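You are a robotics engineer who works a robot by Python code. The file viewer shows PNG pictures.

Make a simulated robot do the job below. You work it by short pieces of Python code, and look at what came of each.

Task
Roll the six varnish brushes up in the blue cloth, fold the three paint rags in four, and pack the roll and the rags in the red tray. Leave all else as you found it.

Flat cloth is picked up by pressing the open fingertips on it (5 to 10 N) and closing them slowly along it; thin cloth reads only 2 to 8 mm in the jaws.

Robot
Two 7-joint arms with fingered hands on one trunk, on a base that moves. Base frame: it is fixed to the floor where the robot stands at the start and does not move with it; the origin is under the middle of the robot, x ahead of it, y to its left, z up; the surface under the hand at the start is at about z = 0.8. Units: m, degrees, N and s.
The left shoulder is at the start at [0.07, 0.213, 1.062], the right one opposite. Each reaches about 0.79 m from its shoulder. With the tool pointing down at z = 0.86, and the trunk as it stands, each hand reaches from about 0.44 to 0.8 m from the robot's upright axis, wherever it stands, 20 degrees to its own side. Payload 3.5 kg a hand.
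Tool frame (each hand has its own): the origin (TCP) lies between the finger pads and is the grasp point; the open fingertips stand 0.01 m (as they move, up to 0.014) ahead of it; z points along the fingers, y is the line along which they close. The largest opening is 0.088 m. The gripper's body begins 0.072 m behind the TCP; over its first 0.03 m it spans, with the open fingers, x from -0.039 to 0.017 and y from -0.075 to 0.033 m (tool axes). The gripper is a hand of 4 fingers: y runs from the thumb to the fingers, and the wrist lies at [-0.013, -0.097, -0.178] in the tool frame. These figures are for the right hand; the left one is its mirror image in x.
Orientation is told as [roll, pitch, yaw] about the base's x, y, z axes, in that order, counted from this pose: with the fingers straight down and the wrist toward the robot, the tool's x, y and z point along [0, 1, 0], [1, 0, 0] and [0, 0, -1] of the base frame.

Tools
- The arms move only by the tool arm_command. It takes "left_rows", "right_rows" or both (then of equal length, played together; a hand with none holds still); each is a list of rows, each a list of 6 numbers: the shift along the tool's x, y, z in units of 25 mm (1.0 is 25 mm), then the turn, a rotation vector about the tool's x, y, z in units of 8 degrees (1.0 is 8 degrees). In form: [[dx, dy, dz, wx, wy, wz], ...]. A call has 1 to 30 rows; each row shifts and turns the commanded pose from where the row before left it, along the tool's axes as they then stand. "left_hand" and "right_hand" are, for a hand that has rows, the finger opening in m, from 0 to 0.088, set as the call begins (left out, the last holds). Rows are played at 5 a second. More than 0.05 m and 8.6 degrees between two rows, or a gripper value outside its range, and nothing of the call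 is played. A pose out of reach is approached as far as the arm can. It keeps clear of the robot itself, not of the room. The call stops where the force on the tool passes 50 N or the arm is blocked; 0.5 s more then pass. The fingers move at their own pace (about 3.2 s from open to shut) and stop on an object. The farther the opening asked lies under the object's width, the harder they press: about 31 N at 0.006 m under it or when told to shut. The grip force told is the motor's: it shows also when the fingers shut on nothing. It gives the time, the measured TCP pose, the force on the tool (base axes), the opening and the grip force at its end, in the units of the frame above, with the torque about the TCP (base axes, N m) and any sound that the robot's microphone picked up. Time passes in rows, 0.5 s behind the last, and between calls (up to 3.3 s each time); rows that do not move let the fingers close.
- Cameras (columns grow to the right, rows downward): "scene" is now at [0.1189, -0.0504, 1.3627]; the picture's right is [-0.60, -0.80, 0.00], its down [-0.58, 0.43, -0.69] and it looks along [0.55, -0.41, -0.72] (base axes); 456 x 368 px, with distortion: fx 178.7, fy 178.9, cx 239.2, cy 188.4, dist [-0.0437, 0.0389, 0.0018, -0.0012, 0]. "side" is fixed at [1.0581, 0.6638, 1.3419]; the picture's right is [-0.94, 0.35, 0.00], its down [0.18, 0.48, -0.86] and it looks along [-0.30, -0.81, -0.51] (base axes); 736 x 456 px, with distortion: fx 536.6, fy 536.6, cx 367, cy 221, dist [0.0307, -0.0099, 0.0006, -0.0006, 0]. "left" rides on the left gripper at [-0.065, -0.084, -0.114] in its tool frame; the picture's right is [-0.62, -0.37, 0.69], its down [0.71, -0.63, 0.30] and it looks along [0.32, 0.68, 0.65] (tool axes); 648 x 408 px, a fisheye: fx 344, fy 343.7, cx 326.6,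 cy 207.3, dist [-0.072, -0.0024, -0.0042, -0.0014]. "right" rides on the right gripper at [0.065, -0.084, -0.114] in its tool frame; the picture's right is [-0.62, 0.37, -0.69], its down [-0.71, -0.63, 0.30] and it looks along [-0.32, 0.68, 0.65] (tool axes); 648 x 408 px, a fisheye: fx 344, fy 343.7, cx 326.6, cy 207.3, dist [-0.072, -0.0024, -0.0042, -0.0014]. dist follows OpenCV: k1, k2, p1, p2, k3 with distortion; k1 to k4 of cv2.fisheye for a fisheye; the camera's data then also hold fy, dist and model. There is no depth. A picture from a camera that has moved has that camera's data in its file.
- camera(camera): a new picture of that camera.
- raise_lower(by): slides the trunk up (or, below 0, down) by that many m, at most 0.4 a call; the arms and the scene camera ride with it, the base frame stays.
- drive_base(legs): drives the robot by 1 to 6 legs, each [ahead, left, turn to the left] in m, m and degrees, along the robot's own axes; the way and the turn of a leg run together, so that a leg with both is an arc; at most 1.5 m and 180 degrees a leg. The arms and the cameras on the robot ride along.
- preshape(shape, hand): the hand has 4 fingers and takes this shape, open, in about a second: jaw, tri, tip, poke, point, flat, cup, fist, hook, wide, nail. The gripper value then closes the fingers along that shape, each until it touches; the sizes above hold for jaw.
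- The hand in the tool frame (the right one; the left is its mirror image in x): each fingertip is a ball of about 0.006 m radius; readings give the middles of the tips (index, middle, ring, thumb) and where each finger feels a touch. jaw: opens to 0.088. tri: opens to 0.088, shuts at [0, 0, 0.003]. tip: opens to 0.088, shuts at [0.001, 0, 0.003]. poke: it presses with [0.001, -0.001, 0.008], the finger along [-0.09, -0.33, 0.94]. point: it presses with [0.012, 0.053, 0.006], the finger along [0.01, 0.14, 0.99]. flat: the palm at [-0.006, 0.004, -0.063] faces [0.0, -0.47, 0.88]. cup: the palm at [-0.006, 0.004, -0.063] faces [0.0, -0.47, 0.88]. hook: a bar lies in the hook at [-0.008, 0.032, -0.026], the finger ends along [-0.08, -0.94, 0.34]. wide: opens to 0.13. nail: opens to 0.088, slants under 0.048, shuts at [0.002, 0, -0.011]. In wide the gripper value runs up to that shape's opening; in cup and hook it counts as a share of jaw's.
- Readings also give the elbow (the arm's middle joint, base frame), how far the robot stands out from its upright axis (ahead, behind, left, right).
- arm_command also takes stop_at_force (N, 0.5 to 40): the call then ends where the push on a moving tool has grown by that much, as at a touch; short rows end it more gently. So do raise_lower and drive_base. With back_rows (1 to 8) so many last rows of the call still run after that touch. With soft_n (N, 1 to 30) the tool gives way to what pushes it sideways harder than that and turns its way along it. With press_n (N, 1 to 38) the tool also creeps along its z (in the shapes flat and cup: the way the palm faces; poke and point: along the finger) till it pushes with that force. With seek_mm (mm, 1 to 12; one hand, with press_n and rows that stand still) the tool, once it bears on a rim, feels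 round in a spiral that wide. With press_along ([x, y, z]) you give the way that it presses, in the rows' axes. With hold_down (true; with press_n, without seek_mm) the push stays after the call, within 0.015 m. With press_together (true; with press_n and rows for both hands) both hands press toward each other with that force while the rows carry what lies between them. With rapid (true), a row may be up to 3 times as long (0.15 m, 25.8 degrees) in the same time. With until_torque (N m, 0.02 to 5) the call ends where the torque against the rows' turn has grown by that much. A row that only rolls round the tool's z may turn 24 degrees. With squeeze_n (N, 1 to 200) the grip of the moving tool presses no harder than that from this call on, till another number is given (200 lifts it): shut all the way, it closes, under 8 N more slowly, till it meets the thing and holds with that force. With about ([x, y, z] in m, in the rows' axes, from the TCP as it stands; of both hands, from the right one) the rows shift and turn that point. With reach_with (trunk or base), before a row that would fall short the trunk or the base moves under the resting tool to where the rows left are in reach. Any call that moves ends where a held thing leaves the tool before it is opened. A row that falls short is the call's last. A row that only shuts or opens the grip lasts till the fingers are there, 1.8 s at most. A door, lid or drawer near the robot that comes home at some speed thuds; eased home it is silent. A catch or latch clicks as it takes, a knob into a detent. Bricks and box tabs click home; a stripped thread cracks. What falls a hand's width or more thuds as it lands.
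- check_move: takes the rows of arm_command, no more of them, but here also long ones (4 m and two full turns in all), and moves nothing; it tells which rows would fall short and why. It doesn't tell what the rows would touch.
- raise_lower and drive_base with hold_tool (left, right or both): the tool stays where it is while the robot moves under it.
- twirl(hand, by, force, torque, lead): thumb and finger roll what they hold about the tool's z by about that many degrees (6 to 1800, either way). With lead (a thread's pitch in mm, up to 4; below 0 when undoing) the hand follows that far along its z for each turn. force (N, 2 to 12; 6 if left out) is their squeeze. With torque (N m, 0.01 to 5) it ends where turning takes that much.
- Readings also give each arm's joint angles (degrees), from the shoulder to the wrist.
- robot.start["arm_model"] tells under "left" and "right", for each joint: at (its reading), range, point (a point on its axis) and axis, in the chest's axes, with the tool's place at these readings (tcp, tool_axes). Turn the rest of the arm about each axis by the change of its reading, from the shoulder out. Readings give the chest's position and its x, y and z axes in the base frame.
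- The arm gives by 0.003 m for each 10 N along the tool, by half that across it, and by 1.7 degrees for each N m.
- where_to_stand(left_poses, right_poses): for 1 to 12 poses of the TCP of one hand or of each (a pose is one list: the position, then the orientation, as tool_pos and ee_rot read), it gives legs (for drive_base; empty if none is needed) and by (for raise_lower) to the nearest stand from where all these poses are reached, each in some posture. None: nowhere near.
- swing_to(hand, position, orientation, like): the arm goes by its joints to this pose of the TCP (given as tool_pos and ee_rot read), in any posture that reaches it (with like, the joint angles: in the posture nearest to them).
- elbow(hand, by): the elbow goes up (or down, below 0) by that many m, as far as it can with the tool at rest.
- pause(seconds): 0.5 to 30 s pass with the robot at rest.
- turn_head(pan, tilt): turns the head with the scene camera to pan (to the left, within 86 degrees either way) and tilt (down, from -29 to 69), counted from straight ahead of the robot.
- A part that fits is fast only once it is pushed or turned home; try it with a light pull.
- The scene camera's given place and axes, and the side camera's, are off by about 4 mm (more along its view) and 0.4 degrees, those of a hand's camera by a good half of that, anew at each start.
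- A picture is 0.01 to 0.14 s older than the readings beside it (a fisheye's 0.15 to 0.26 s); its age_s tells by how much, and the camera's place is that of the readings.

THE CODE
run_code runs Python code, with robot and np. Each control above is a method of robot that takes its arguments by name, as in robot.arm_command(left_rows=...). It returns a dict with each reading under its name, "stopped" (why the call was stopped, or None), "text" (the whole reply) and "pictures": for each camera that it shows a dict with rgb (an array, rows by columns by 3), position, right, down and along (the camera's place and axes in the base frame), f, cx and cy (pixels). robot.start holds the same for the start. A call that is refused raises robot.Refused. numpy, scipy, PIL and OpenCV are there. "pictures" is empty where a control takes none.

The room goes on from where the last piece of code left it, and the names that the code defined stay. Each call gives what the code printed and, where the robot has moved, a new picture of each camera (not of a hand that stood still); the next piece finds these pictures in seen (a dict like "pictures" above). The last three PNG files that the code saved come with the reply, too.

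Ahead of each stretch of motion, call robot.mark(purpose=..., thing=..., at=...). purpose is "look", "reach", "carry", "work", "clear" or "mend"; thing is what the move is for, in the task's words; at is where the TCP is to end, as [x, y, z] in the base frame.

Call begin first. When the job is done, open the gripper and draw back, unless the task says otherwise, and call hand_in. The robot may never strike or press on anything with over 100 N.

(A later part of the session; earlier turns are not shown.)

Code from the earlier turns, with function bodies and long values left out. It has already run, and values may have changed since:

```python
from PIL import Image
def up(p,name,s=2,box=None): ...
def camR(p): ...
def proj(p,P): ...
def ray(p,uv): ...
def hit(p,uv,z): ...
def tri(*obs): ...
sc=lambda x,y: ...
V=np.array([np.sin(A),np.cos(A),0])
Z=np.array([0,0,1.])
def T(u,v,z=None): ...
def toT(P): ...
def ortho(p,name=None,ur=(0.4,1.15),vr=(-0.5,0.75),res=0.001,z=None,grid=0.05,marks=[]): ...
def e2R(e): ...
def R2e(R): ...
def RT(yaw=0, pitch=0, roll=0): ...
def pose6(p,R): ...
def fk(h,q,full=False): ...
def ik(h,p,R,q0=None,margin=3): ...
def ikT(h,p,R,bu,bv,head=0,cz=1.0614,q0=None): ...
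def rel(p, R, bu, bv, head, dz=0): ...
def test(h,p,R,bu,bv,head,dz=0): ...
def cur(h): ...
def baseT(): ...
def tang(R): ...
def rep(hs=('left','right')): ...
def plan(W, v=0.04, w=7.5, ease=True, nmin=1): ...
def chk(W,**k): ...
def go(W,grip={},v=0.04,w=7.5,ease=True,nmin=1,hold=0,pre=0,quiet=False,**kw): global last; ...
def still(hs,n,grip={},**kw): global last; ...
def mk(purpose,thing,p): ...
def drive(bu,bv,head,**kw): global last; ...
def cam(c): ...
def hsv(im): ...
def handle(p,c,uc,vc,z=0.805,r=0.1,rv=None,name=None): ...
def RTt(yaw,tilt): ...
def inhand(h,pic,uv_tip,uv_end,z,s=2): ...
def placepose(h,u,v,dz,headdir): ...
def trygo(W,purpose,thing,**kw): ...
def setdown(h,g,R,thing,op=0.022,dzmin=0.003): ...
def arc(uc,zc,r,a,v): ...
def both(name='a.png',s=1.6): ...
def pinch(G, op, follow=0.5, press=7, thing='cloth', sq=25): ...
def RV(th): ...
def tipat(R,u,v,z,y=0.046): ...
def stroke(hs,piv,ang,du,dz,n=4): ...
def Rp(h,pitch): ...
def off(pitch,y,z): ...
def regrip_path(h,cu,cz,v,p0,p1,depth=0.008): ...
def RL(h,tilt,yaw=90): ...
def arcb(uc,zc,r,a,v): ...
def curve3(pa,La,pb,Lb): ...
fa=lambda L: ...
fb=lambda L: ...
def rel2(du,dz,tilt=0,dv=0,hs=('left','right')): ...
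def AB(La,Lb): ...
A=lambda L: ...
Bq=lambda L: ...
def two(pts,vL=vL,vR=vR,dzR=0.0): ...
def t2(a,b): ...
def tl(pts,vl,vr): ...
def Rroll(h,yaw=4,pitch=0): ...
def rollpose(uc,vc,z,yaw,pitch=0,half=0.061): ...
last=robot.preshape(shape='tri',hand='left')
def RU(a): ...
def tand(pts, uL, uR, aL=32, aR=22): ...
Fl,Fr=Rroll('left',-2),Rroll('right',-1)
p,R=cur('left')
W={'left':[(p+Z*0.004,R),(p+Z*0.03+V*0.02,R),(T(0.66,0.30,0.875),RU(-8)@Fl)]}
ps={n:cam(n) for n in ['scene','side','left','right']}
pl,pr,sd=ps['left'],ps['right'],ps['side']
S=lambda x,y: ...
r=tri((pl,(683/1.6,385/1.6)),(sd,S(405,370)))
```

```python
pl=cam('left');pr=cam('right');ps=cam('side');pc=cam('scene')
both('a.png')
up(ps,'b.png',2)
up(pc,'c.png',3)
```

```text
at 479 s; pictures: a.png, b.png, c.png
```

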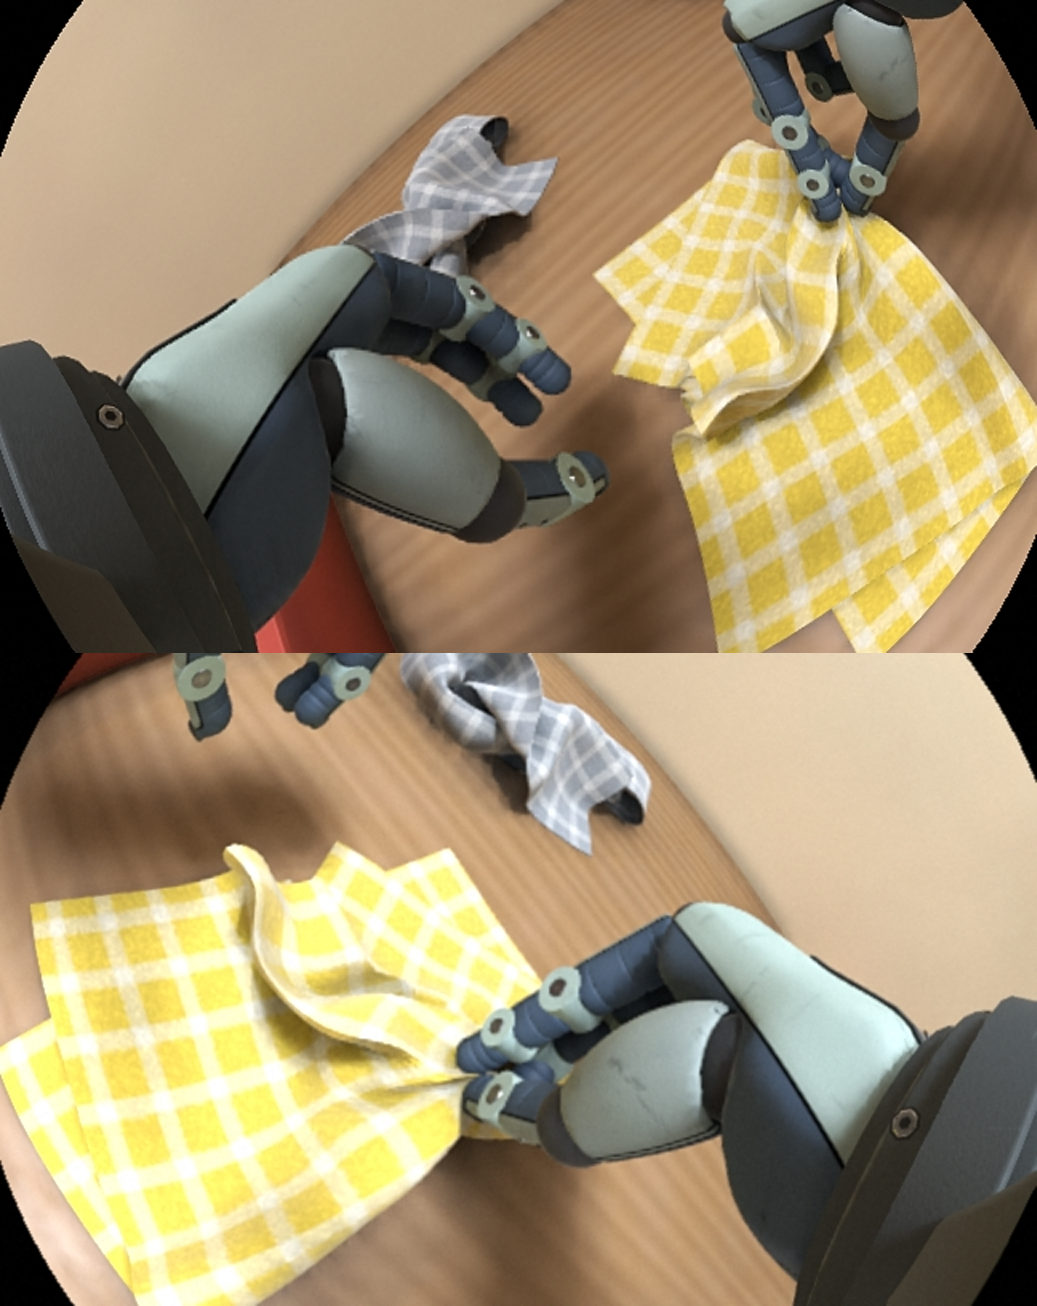

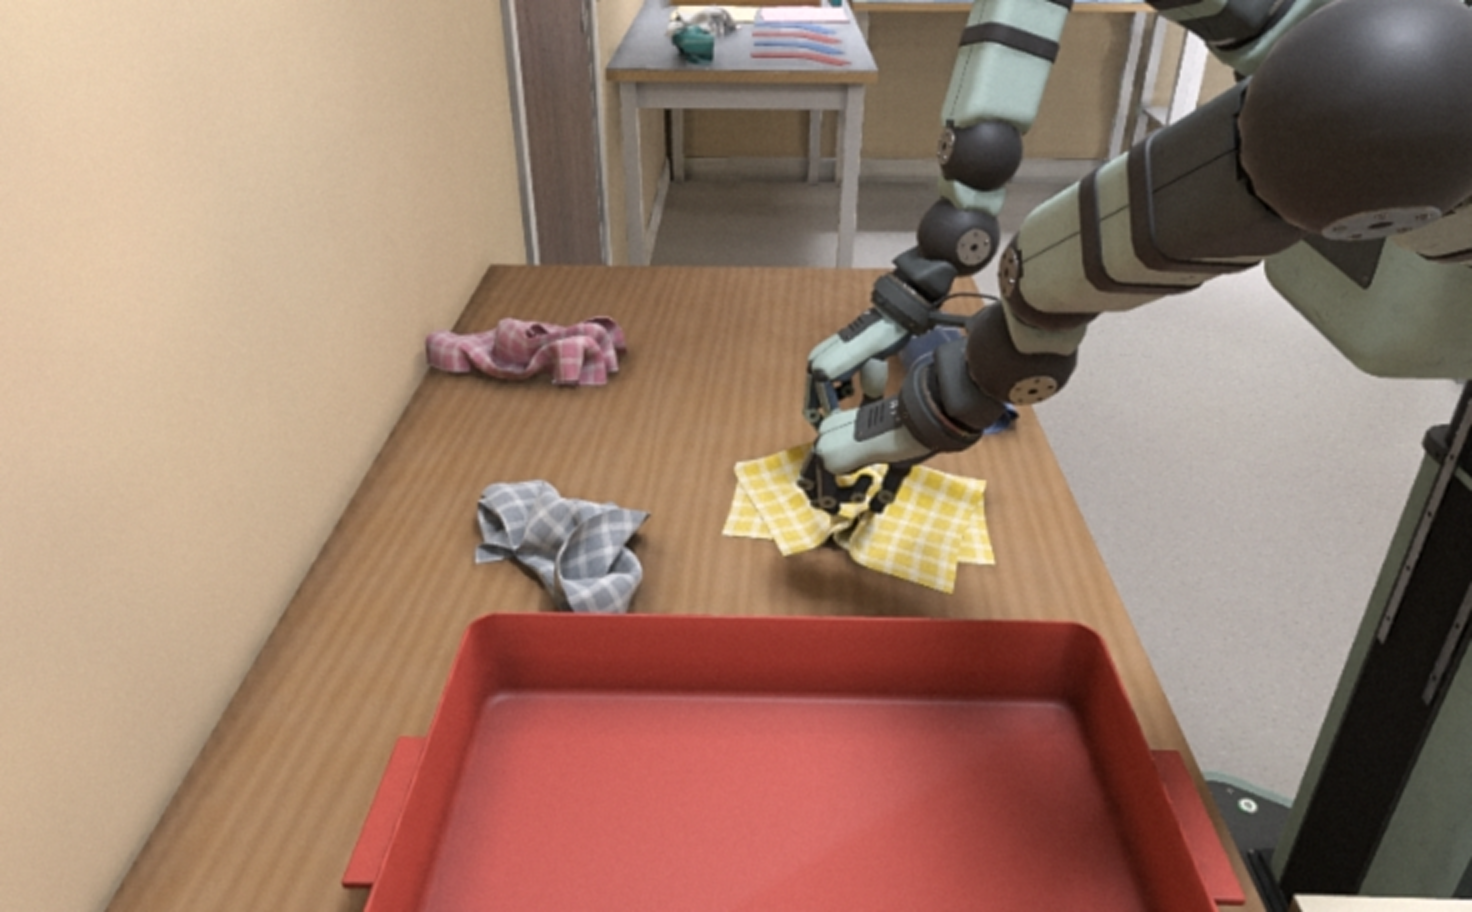

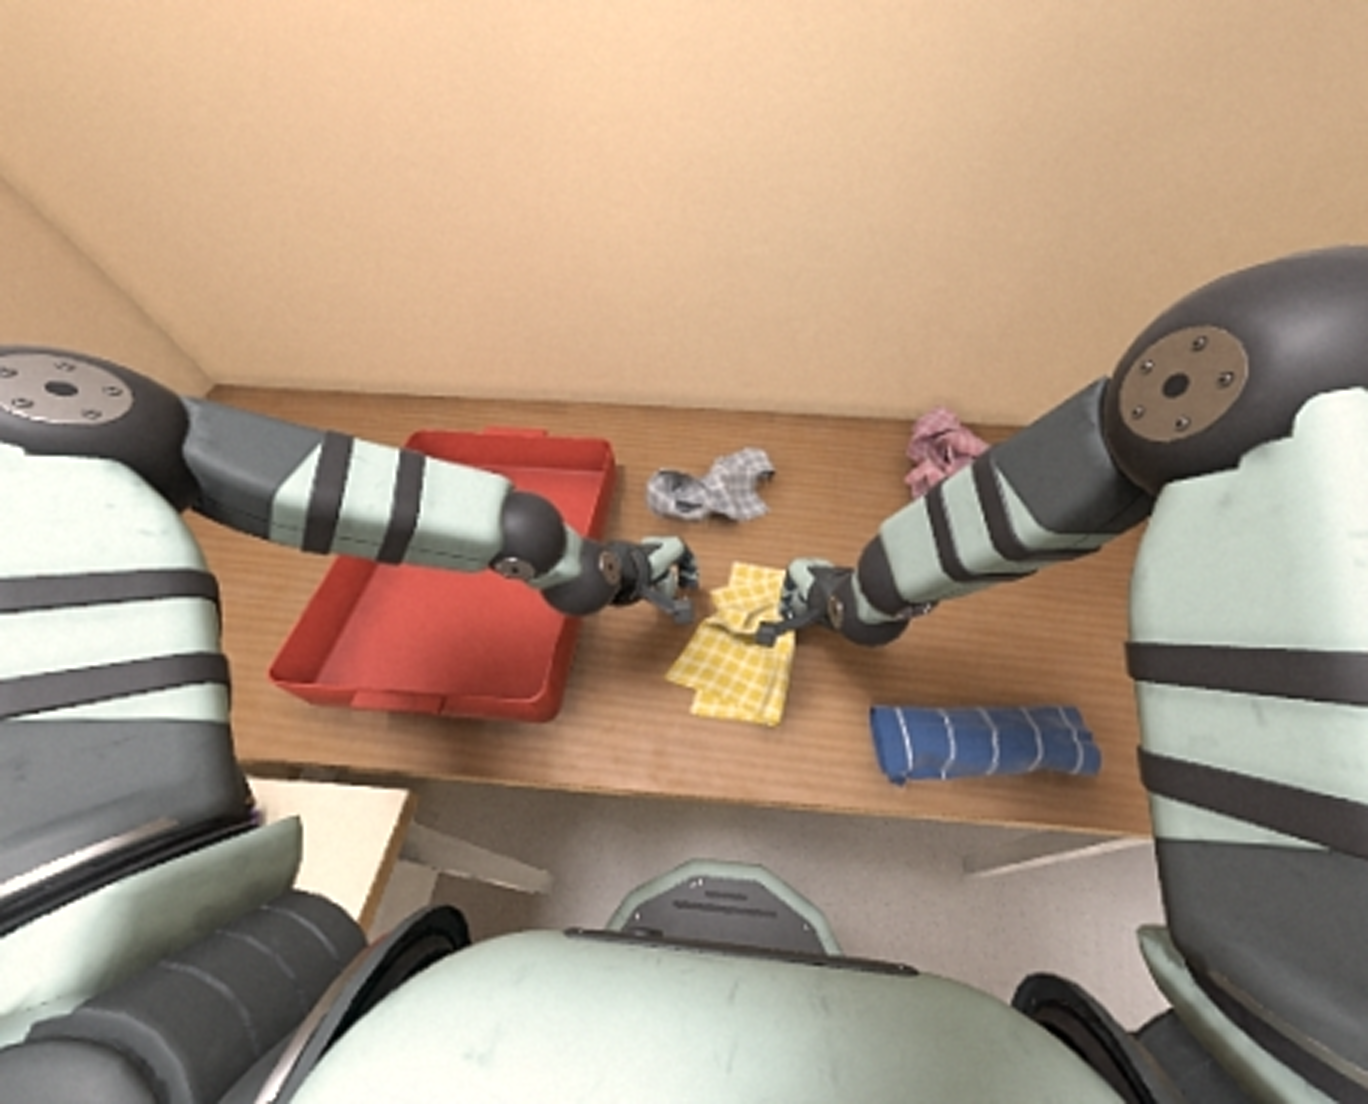

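```python
Rl=RU(-8)@Fl
W={'left':[(T(0.658,0.268,0.856),Rl),(T(0.658,0.258,0.821),Rl)]}
ok=trygo(W,'reach','yellow paint rag',grip={'left':0.046},v=0.012,pre=1)
pl=cam('left');pr=cam('right');both('a.png');up(cam('side'),'b.png',4,(320,180,540,330))
```

```text
L t 481.8 uvz [0.6577 0.2569 0.8206] ypr [ -8.9   1.3 -15.1] F [-0.3, 0.1, -0.8] gap 0.0444 grip 0.0 q [105, 23, 45, 115, 25, 37, -16] {}
at 482 s; pictures: scene, left, side, a.png, b.png
```

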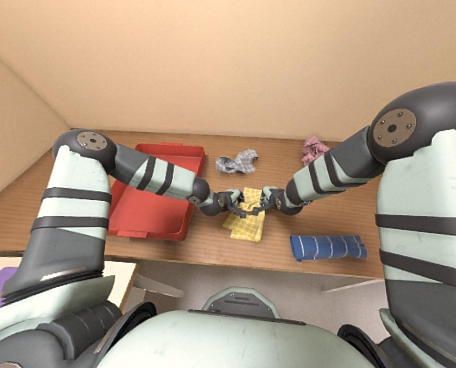

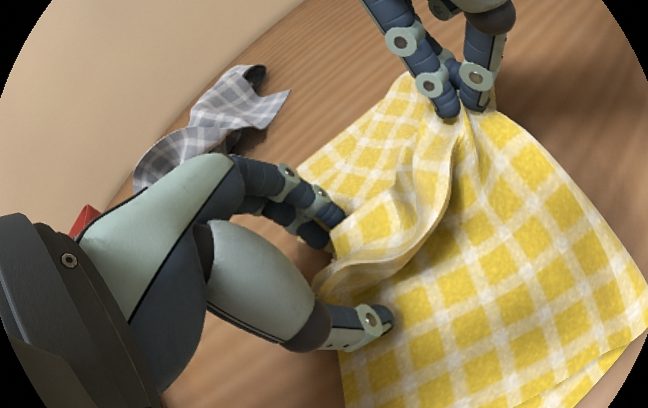

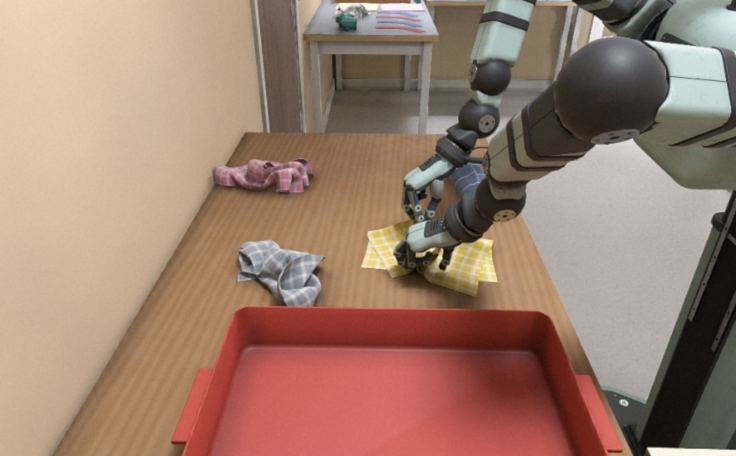

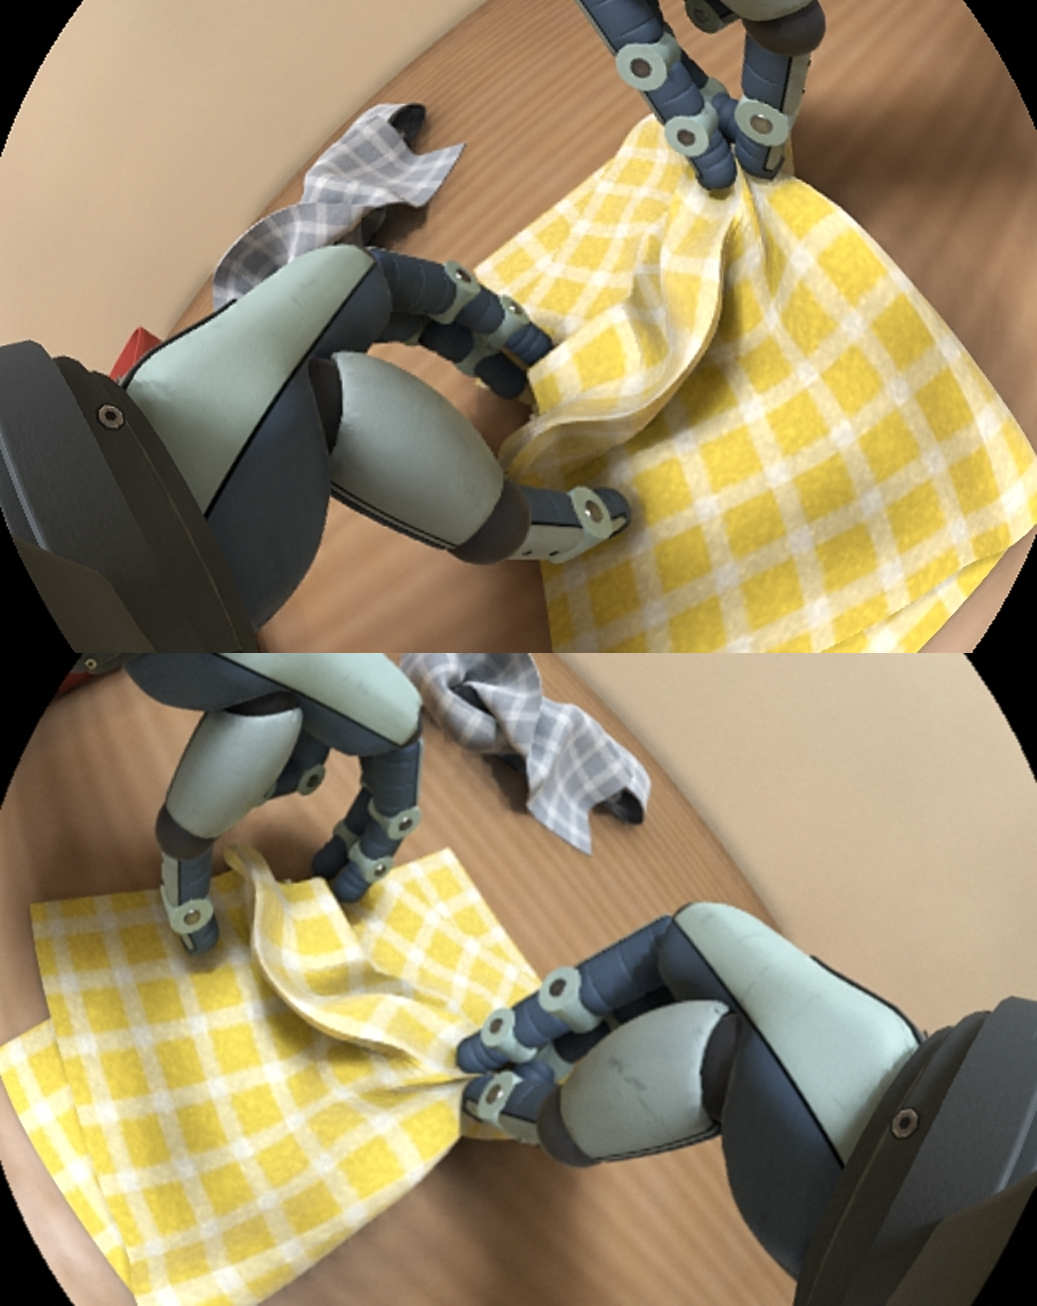

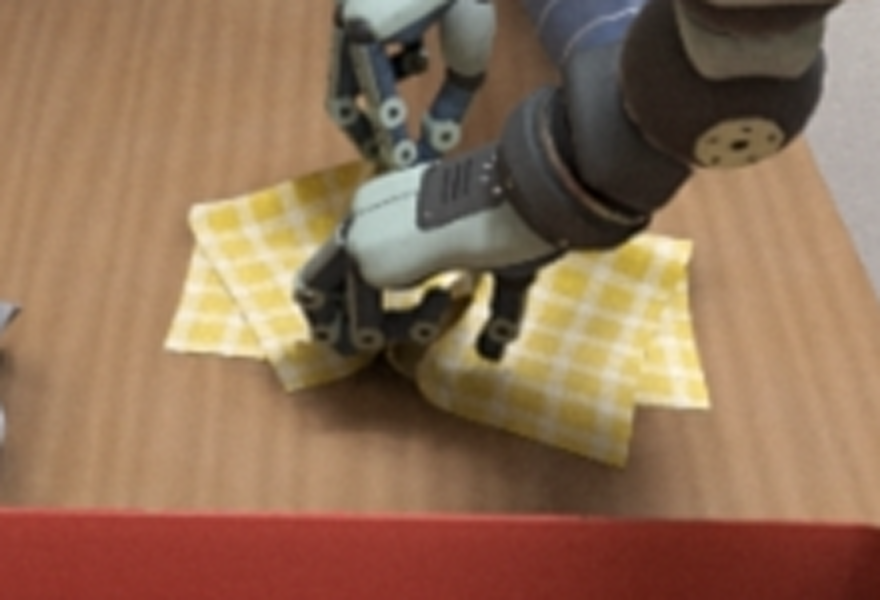

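```python
mk('work','yellow paint rag',T(0.662,0.25,0.819))
go({'left':[(T(0.662,0.249,0.8185),Rl)]},grip={'left':0.0},nmin=8,hold=3,ease=False,squeeze_n=14)
print(last['left_fingertips'])
W={'left':[(T(0.661,0.256,0.85),Rl),(T(0.66,0.262,0.885),RU(-4)@Fl)],'right':[(T(0.659,0.160,0.862),Fr),(T(0.66,0.158,0.885),Fr)]}
ok=trygo(W,'work','yellow paint rag',v=0.012)
pl=cam('left');pr=cam('right');both('a.png');up(cam('side'),'b.png',4,(320,150,540,330))
```

```text
L t 484.4 uvz [0.6623 0.2493 0.8191] ypr [ -8.9   1.6 -14.5] F [-0.5, -1.1, 0.9] gap 0.0 grip 13.9 q [104, 21, 46, 114, 26, 37, -15] {}
[[-0.0075, 0.0036, 0.0041], [0.0067, 0.0017, 0.0056], [0.0207, -0.0056, -0.0479], [-0.0003, -0.0111, 0.0037]]
L t 486.1 uvz [0.6603 0.2619 0.8849] ypr [ -9.    0.6 -11.2] F [-0.8, -1.2, -1.0] gap 0.0 grip 14.0 q [117, 21, 49, 120, 38, 29, -6] {}
R t 486.1 uvz [0.6592 0.1576 0.8848] ypr [ 8.8 -0.1  7. ] F [-0.1, 1.8, 0.1] gap 0.0 grip 14.3 q [134, -2, 22, 121, 11, 23, 6] {}
at 486 s; pictures: scene, right, left, side, a.png, b.png
```

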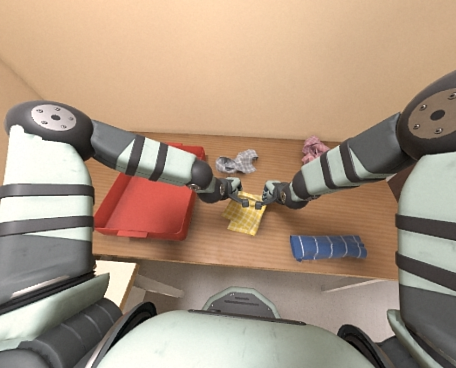

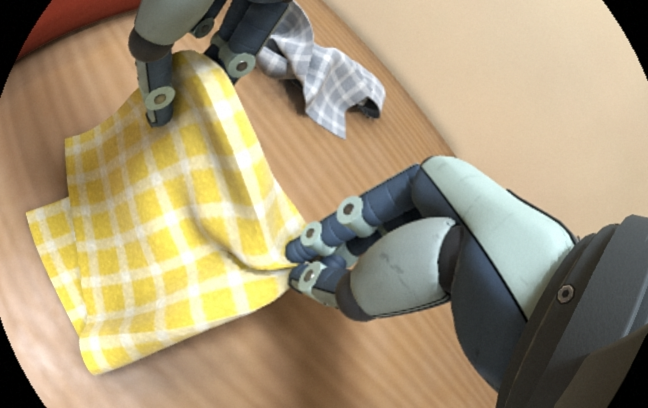

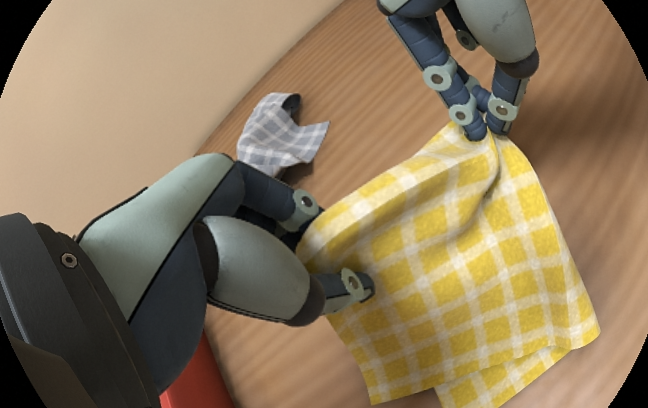

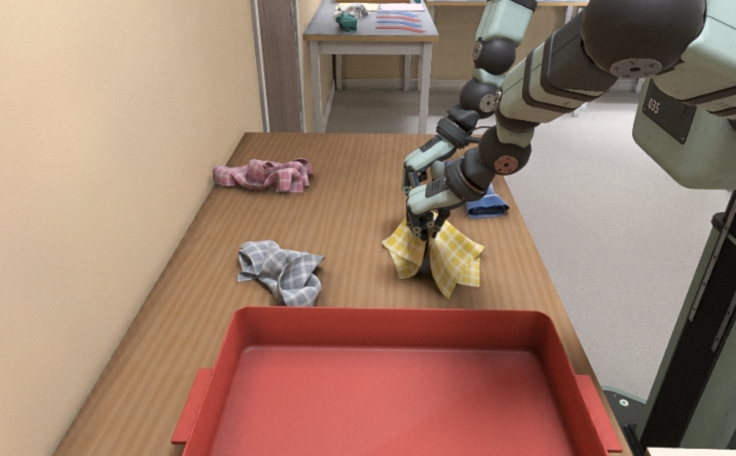

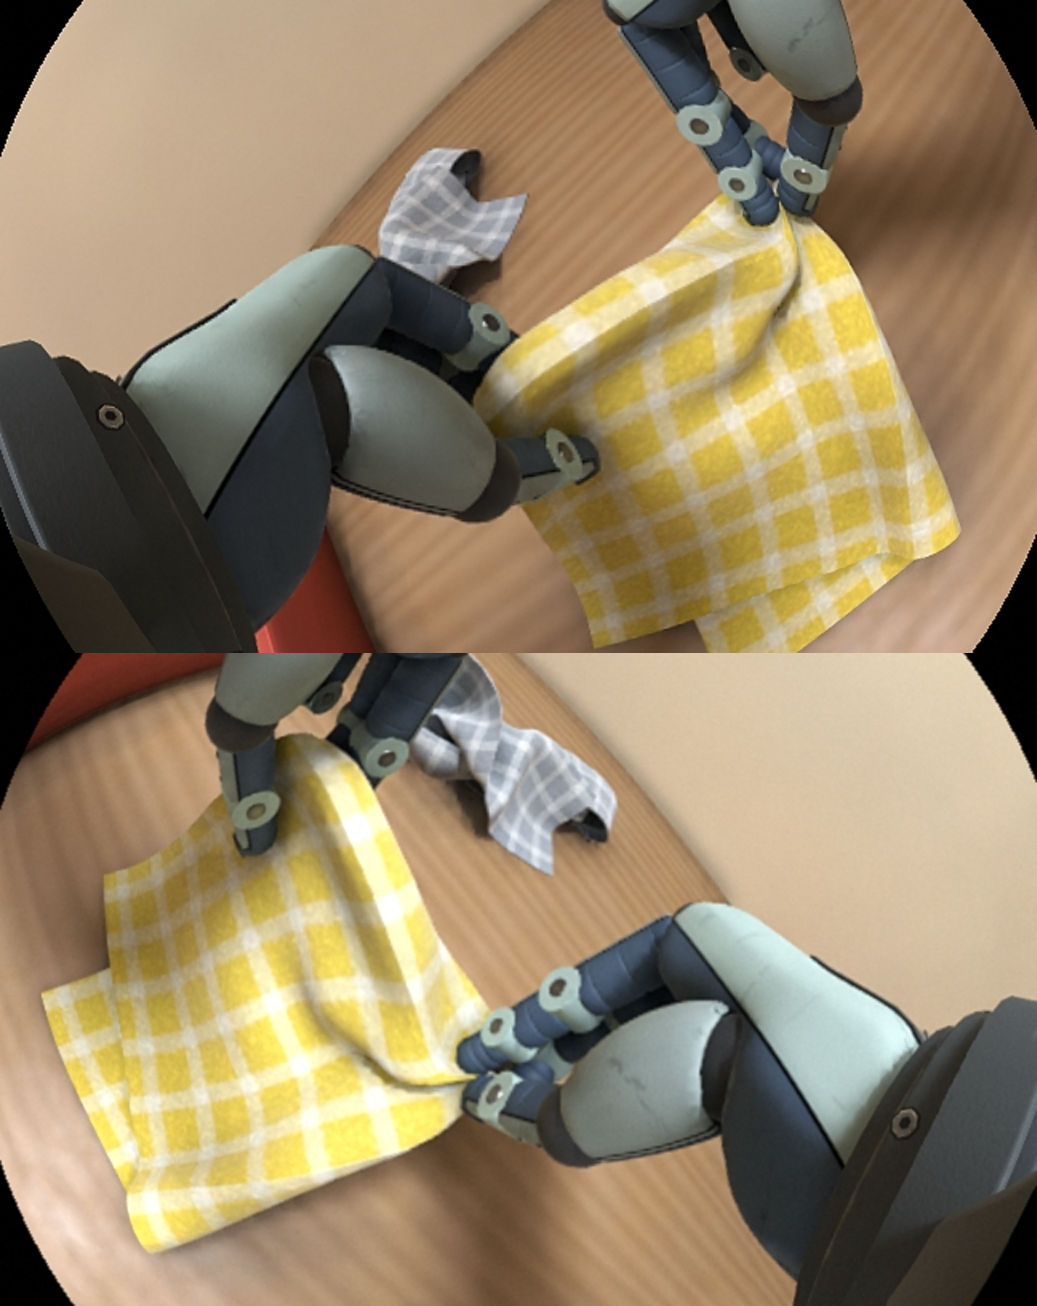

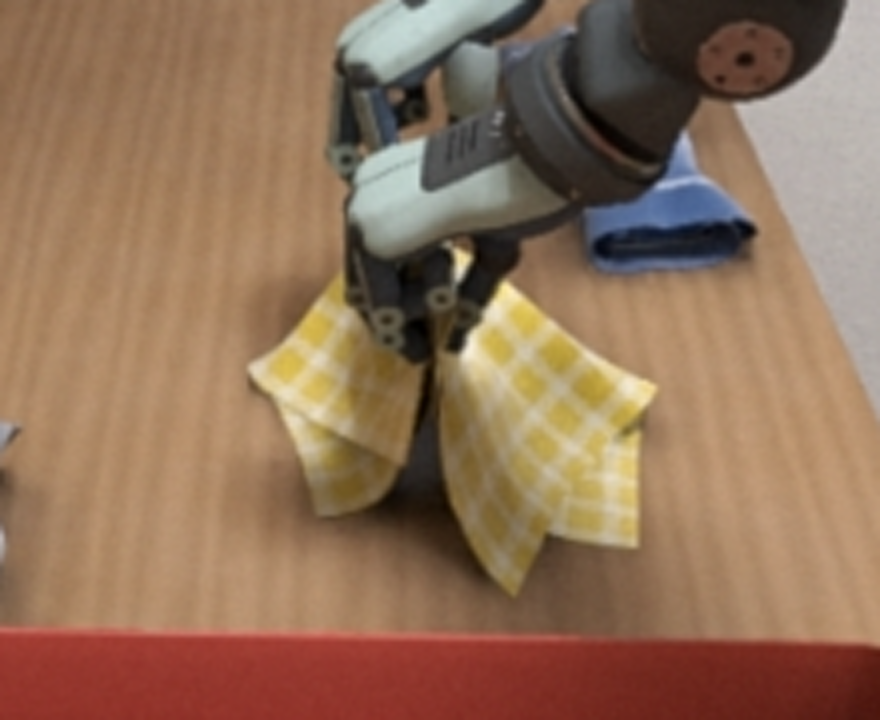

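```python
W={'left':[(T(0.66,0.264,0.955),RU(-2)@Fl)],'right':[(T(0.66,0.157,0.955),Fr)]}
ok=trygo(W,'work','yellow paint rag',v=0.018)
pl=cam('left');pr=cam('right');both('a.png');up(cam('side'),'b.png',4,(320,130,540,330));up(cam('scene'),'c.png',6,(190,160,310,260))
```

```text
L t 488.1 uvz [0.6589 0.2636 0.9545] ypr [-9.3 -0.1 -8.8] F [-0.9, -1.4, -1.5] gap 0.0 grip 13.4 q [127, 22, 54, 122, 46, 18, -1] {}
R t 488.1 uvz [0.6598 0.1567 0.9548] ypr [9.3 0.3 7. ] F [0.0, 1.9, 0.4] gap 0.0 grip 13.3 q [146, 1, 24, 124, 12, 14, 6] {}
at 489 s; pictures: scene, right, left, side, a.png, b.png, c.png
```

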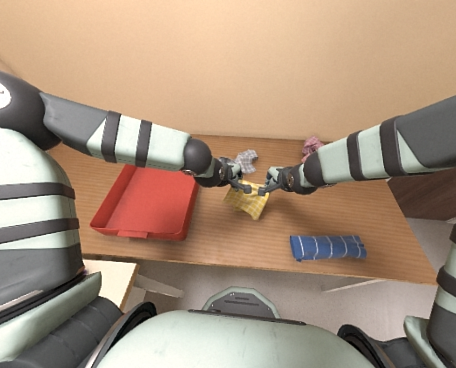

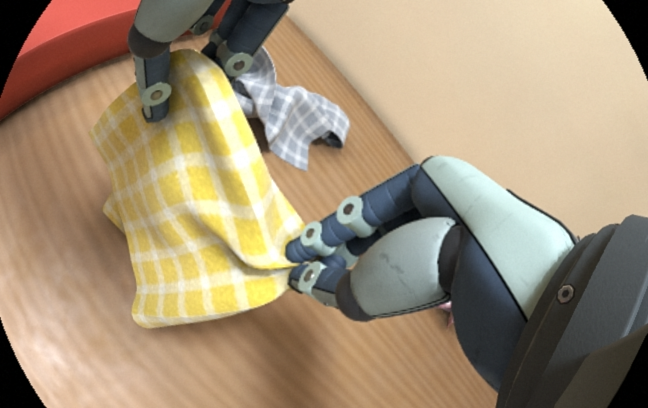

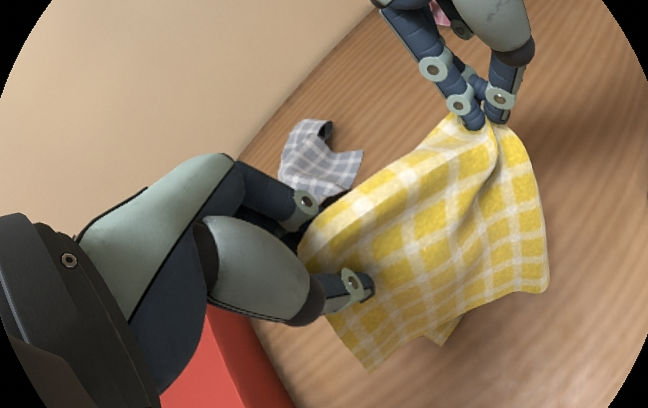

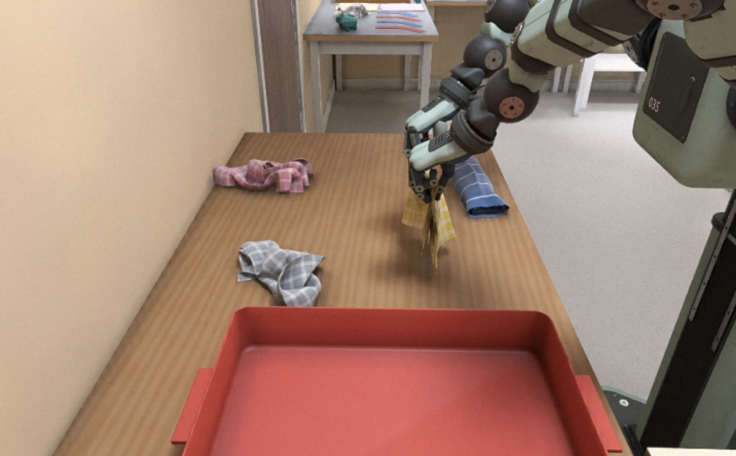

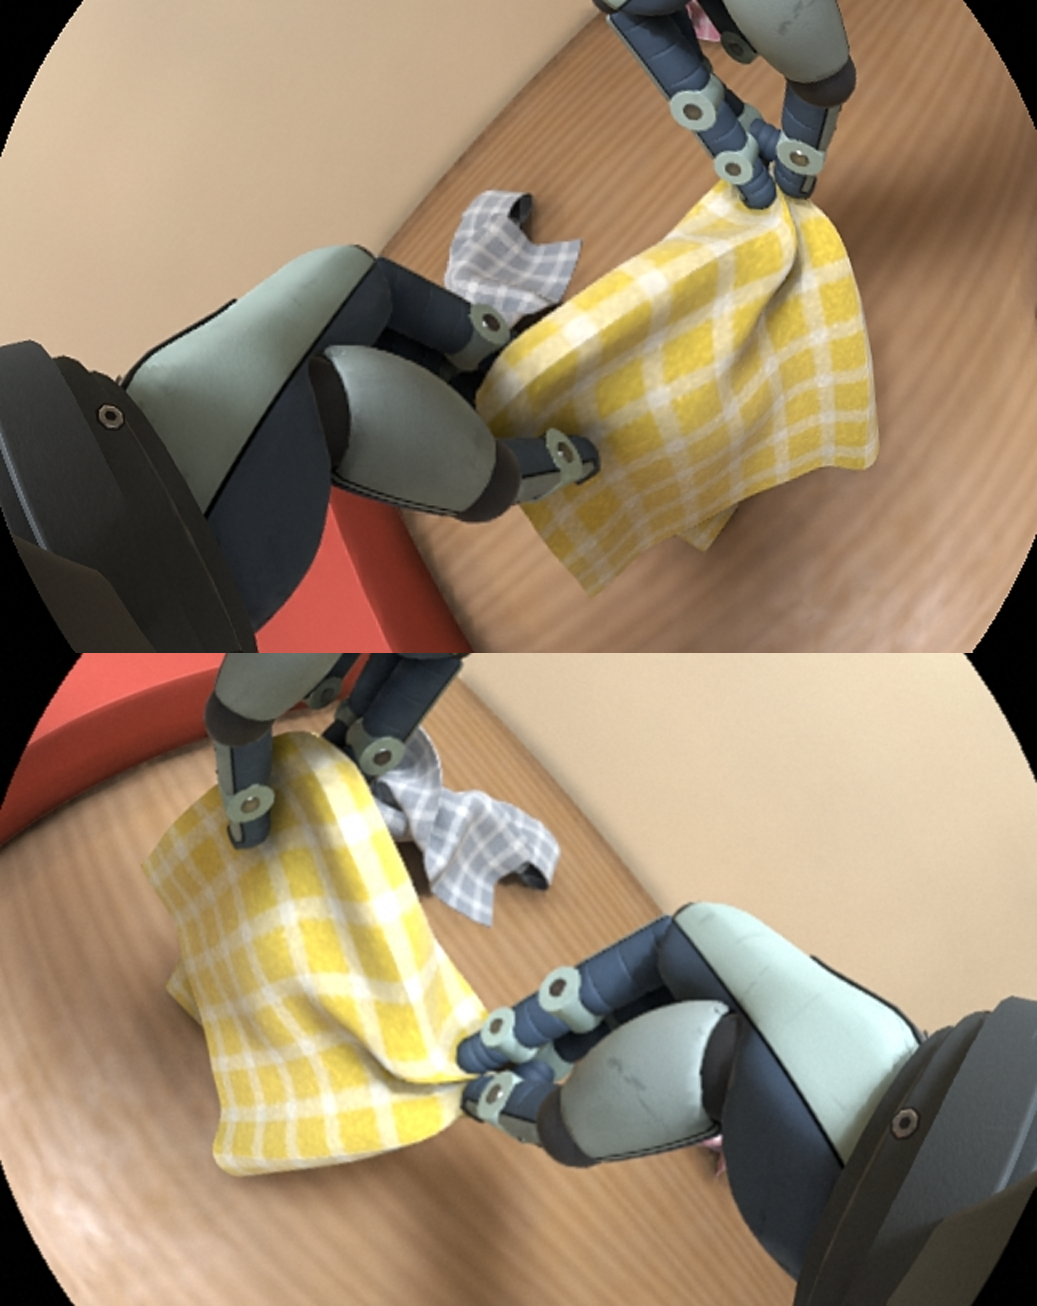

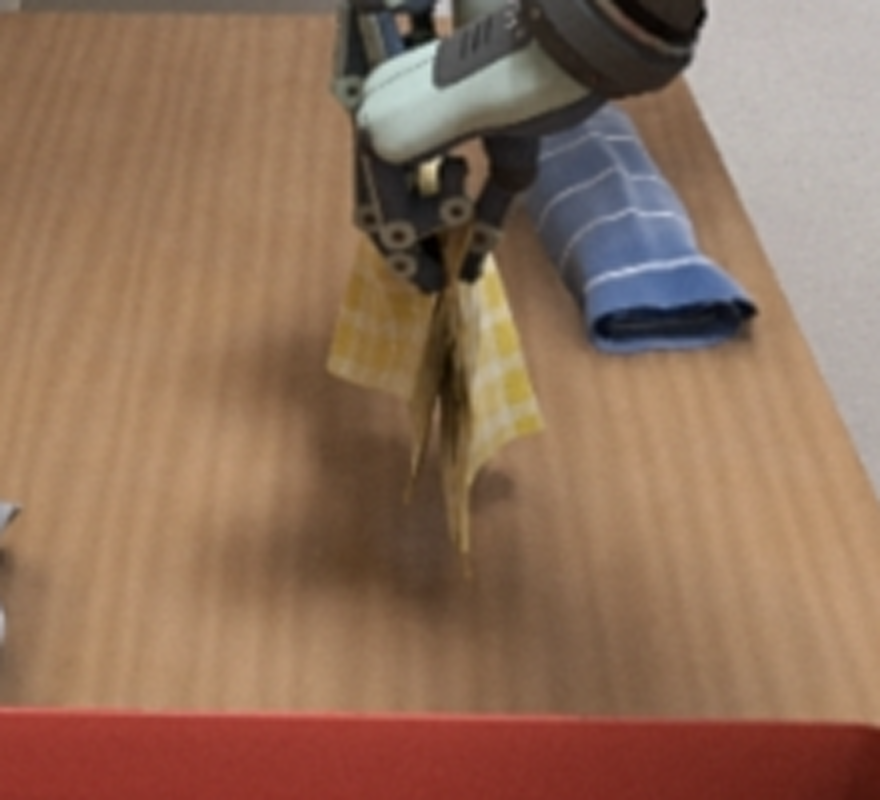

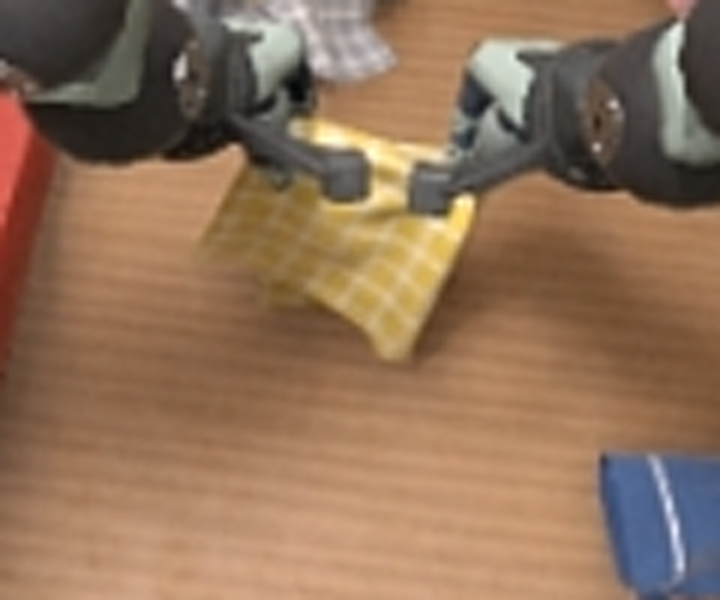

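```python
pc=cam('scene');ps=cam('side')
a=ortho(pc,None,ur=(0.42,1.05),vr=(0.3,1.0),z=0.873)
b=ortho(ps,None,ur=(0.42,1.05),vr=(0.3,1.0),z=0.873)
Image.fromarray(np.hstack([a,b])).save('a.png')
a=ortho(pc,None,ur=(0.42,1.05),vr=(0.3,1.0),z=0.803)
b=ortho(ps,None,ur=(0.42,1.05),vr=(0.3,1.0),z=0.803)
Image.fromarray(np.hstack([a,b])).save('b.png')
```

```text
at 489 s; pictures: a.png, b.png
```

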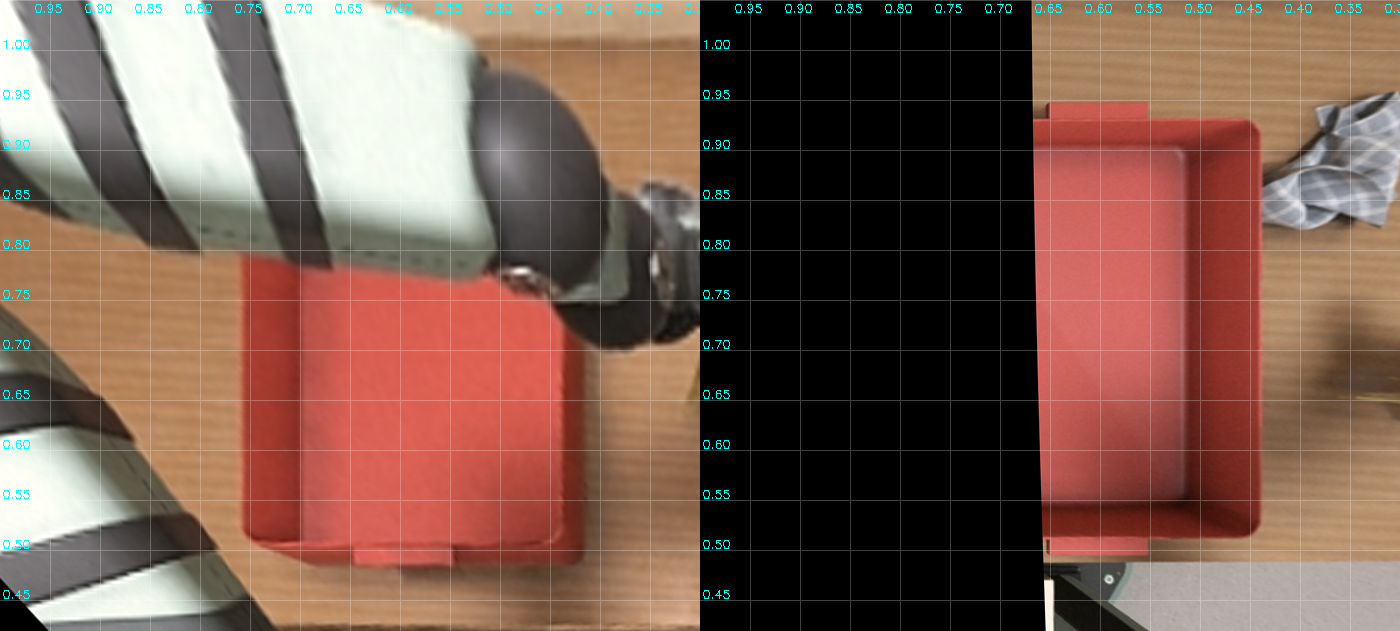

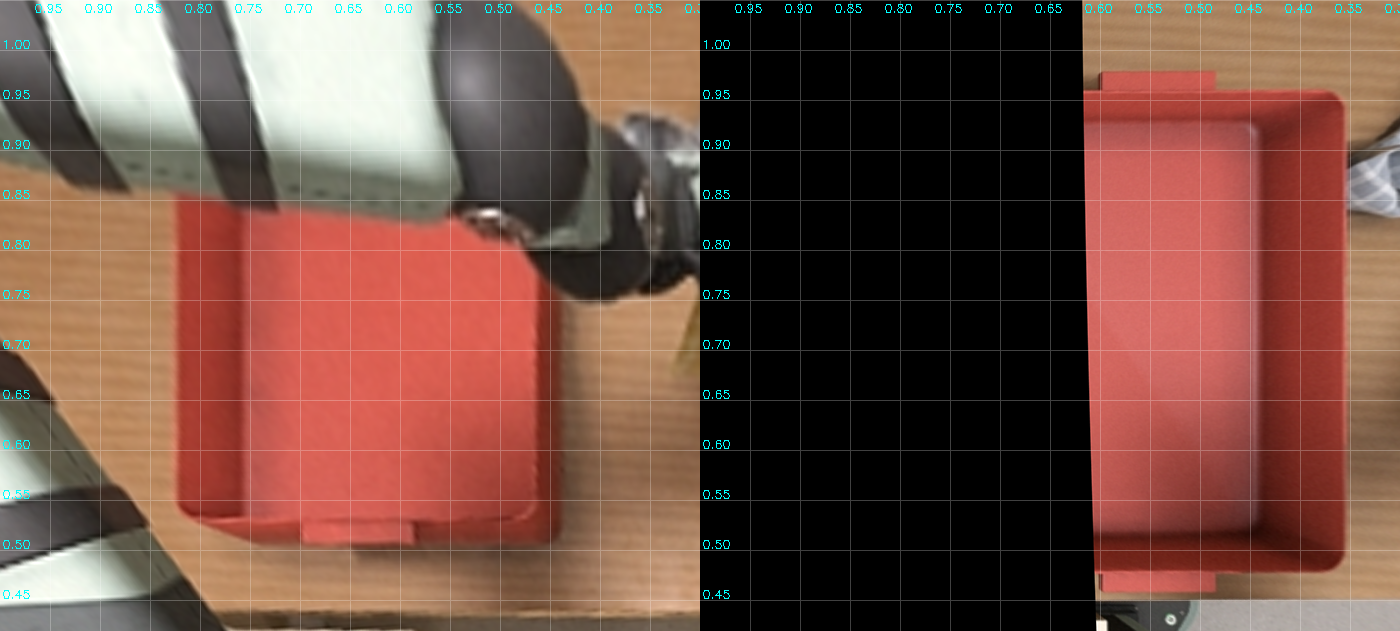

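```python
def S(x,y): return (320+x/4,130+y/4)
def L_(x,y): return (x/1.6,y/1.6)
def R_(x,y): return (x/1.6,(y-653)/1.6)
for nm,obs in {'near outer L':[(ps,S(467,578)),(pl,L_(593,595)),(pr,R_(143,868))],'near inner L':[(pl,L_(708,548)),(pr,R_(168,990)),(pc,(190+262/6,160+305/6))],'near R':[(ps,S(542,430)),(pl,L_(872,465)),(pr,R_(222,1168))]}.items():
    X,e=tri(*obs);print(nm,toT(X).round(3),np.round(e,4))
for z in (0.83,0.84,0.85,0.86): print(z,'farL',toT(hit(ps,S(408,500),z)).round(3),'farR',toT(hit(ps,S(330,372),z)).round(3))
print({k:v for k,v in last.items() if 'stand' in k or 'out' in k})
print(last['text'][-900:])
```

```text
near outer L [0.652 0.326 0.848] [0.0043 0.001  0.0046]
near inner L [0.647 0.278 0.796] [0.0031 0.0031 0.0027]
near R [0.603 0.193 0.831] [0.0015 0.0043 0.0053]
0.83 farL [0.665 0.248 0.83 ] farR [0.694 0.142 0.83 ]
0.84 farL [0.666 0.263 0.84 ] farR [0.695 0.159 0.84 ]
0.85 farL [0.668 0.278 0.85 ] farR [0.696 0.176 0.85 ]
0.86 farL [0.669 0.292 0.86 ] farR [0.697 0.193 0.86 ]
{"left joints allow a turn about the tool's z of": [210.0, -70.0], "right joints allow a turn about the tool's z of": [40.0, -220.0], 'stands out': [0.52, 0.26, 0.37, 0.27]}
eft_elbow: [0.6499, 0.304, 1.3048]
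right_tool_pos: [0.6713, -0.096, 0.9548]
right_ee_rot: [7.0, -0.3, -12.2]
right_contact_force: [0.0, 1.9, 0.4]
right_torque: [-0.11, 0.0, -0.1]
right_finger_gap: 0.0
right_gripper_force: 13.3
right_shape: tri
right_fingertips: [[0.0086, 0.0031, 0.0037], [-0.0075, 0.0029, 0.0008], [-0.0214, -0.0041, -0.0557], [0.0011, -0.0055, 0.002]]
right_joint angles: [146.1, 0.9, 24.1, 123.7, 11.8, 13.7, 6.3]
right_elbow: [0.4141, -0.148, 1.379]
left joints allow a turn about the tool's z of: [210.0, -70.0]
right joints allow a turn about the tool's z of: [40.0, -220.0]
trunk travel left (down, up): [-0.711, 0.129]
robot x, y, heading: [0.2529, 0.1387, -21.9]
stands out: [0.52, 0.26, 0.37, 0.27]
chest position: [0.2566, 0.1382, 1.149]
chest axes: [[0.9265, -0.3763, -0.003], [0.3763, 0.9265, -0.0002], [0.0028, -0.0009, 1.0]]
head pan, tilt: [5.0, 55.0]
stops so far: 1
at 489 s; pictures: none, as the robot has not moved
```

```python
def sbs(pts,vL,vR,a=-30,dL=(0,0),Rl_=None,Rr_=None):
    Rl_=Fl if Rl_ is None else Rl_;Rr_=Fr if Rr_ is None else Rr_
    return {'left':[(T(u+dL[0]*s,vL,z+dL[1]*(1-s)),RV(-a*s)@Rl_) for u,z,s in pts],'right':[(T(u,vR,z),RV(-a*s)@Rr_) for u,z,s in pts]}
u0=0.645
pts=[(u0+0.012,0.935,0.1),(u0+0.028,0.908,.28),(u0+0.058,0.872,.55),(u0+0.094,0.840,.85),(u0+0.126,0.822,1)]
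W=sbs(pts,0.262,0.157,a=-30,dL=(-0.012,-0.01))
ok=trygo(W,'mend','yellow paint rag',v=0.016)
pl=cam('left');pr=cam('right');both('a.png')
pc=cam('scene');ps=cam('side')
Image.fromarray(np.hstack([ortho(p,None,ur=(0.52,0.88),vr=(0.08,0.42),res=0.0007,z=0.805) for p in (ps,pc,pl)])).save('b.png')
```

```text
L t 492.3 uvz [0.7608 0.2623 0.823 ] ypr [-10.5 -29.3 -12.3] F [-0.1, -0.2, -1.7] gap 0.0 grip 14.2 q [99, 2, 43, 55, 38, -32, -24] {}
R t 492.3 uvz [0.7714 0.1568 0.8217] ypr [ 10.5 -29.5  12.2] F [-0.7, 1.5, 0.4] gap 0.0 grip 13.9 q [103, -5, 17, 55, 7, -41, -2] {}
at 492 s; pictures: scene, right, left, side, a.png, b.png
```

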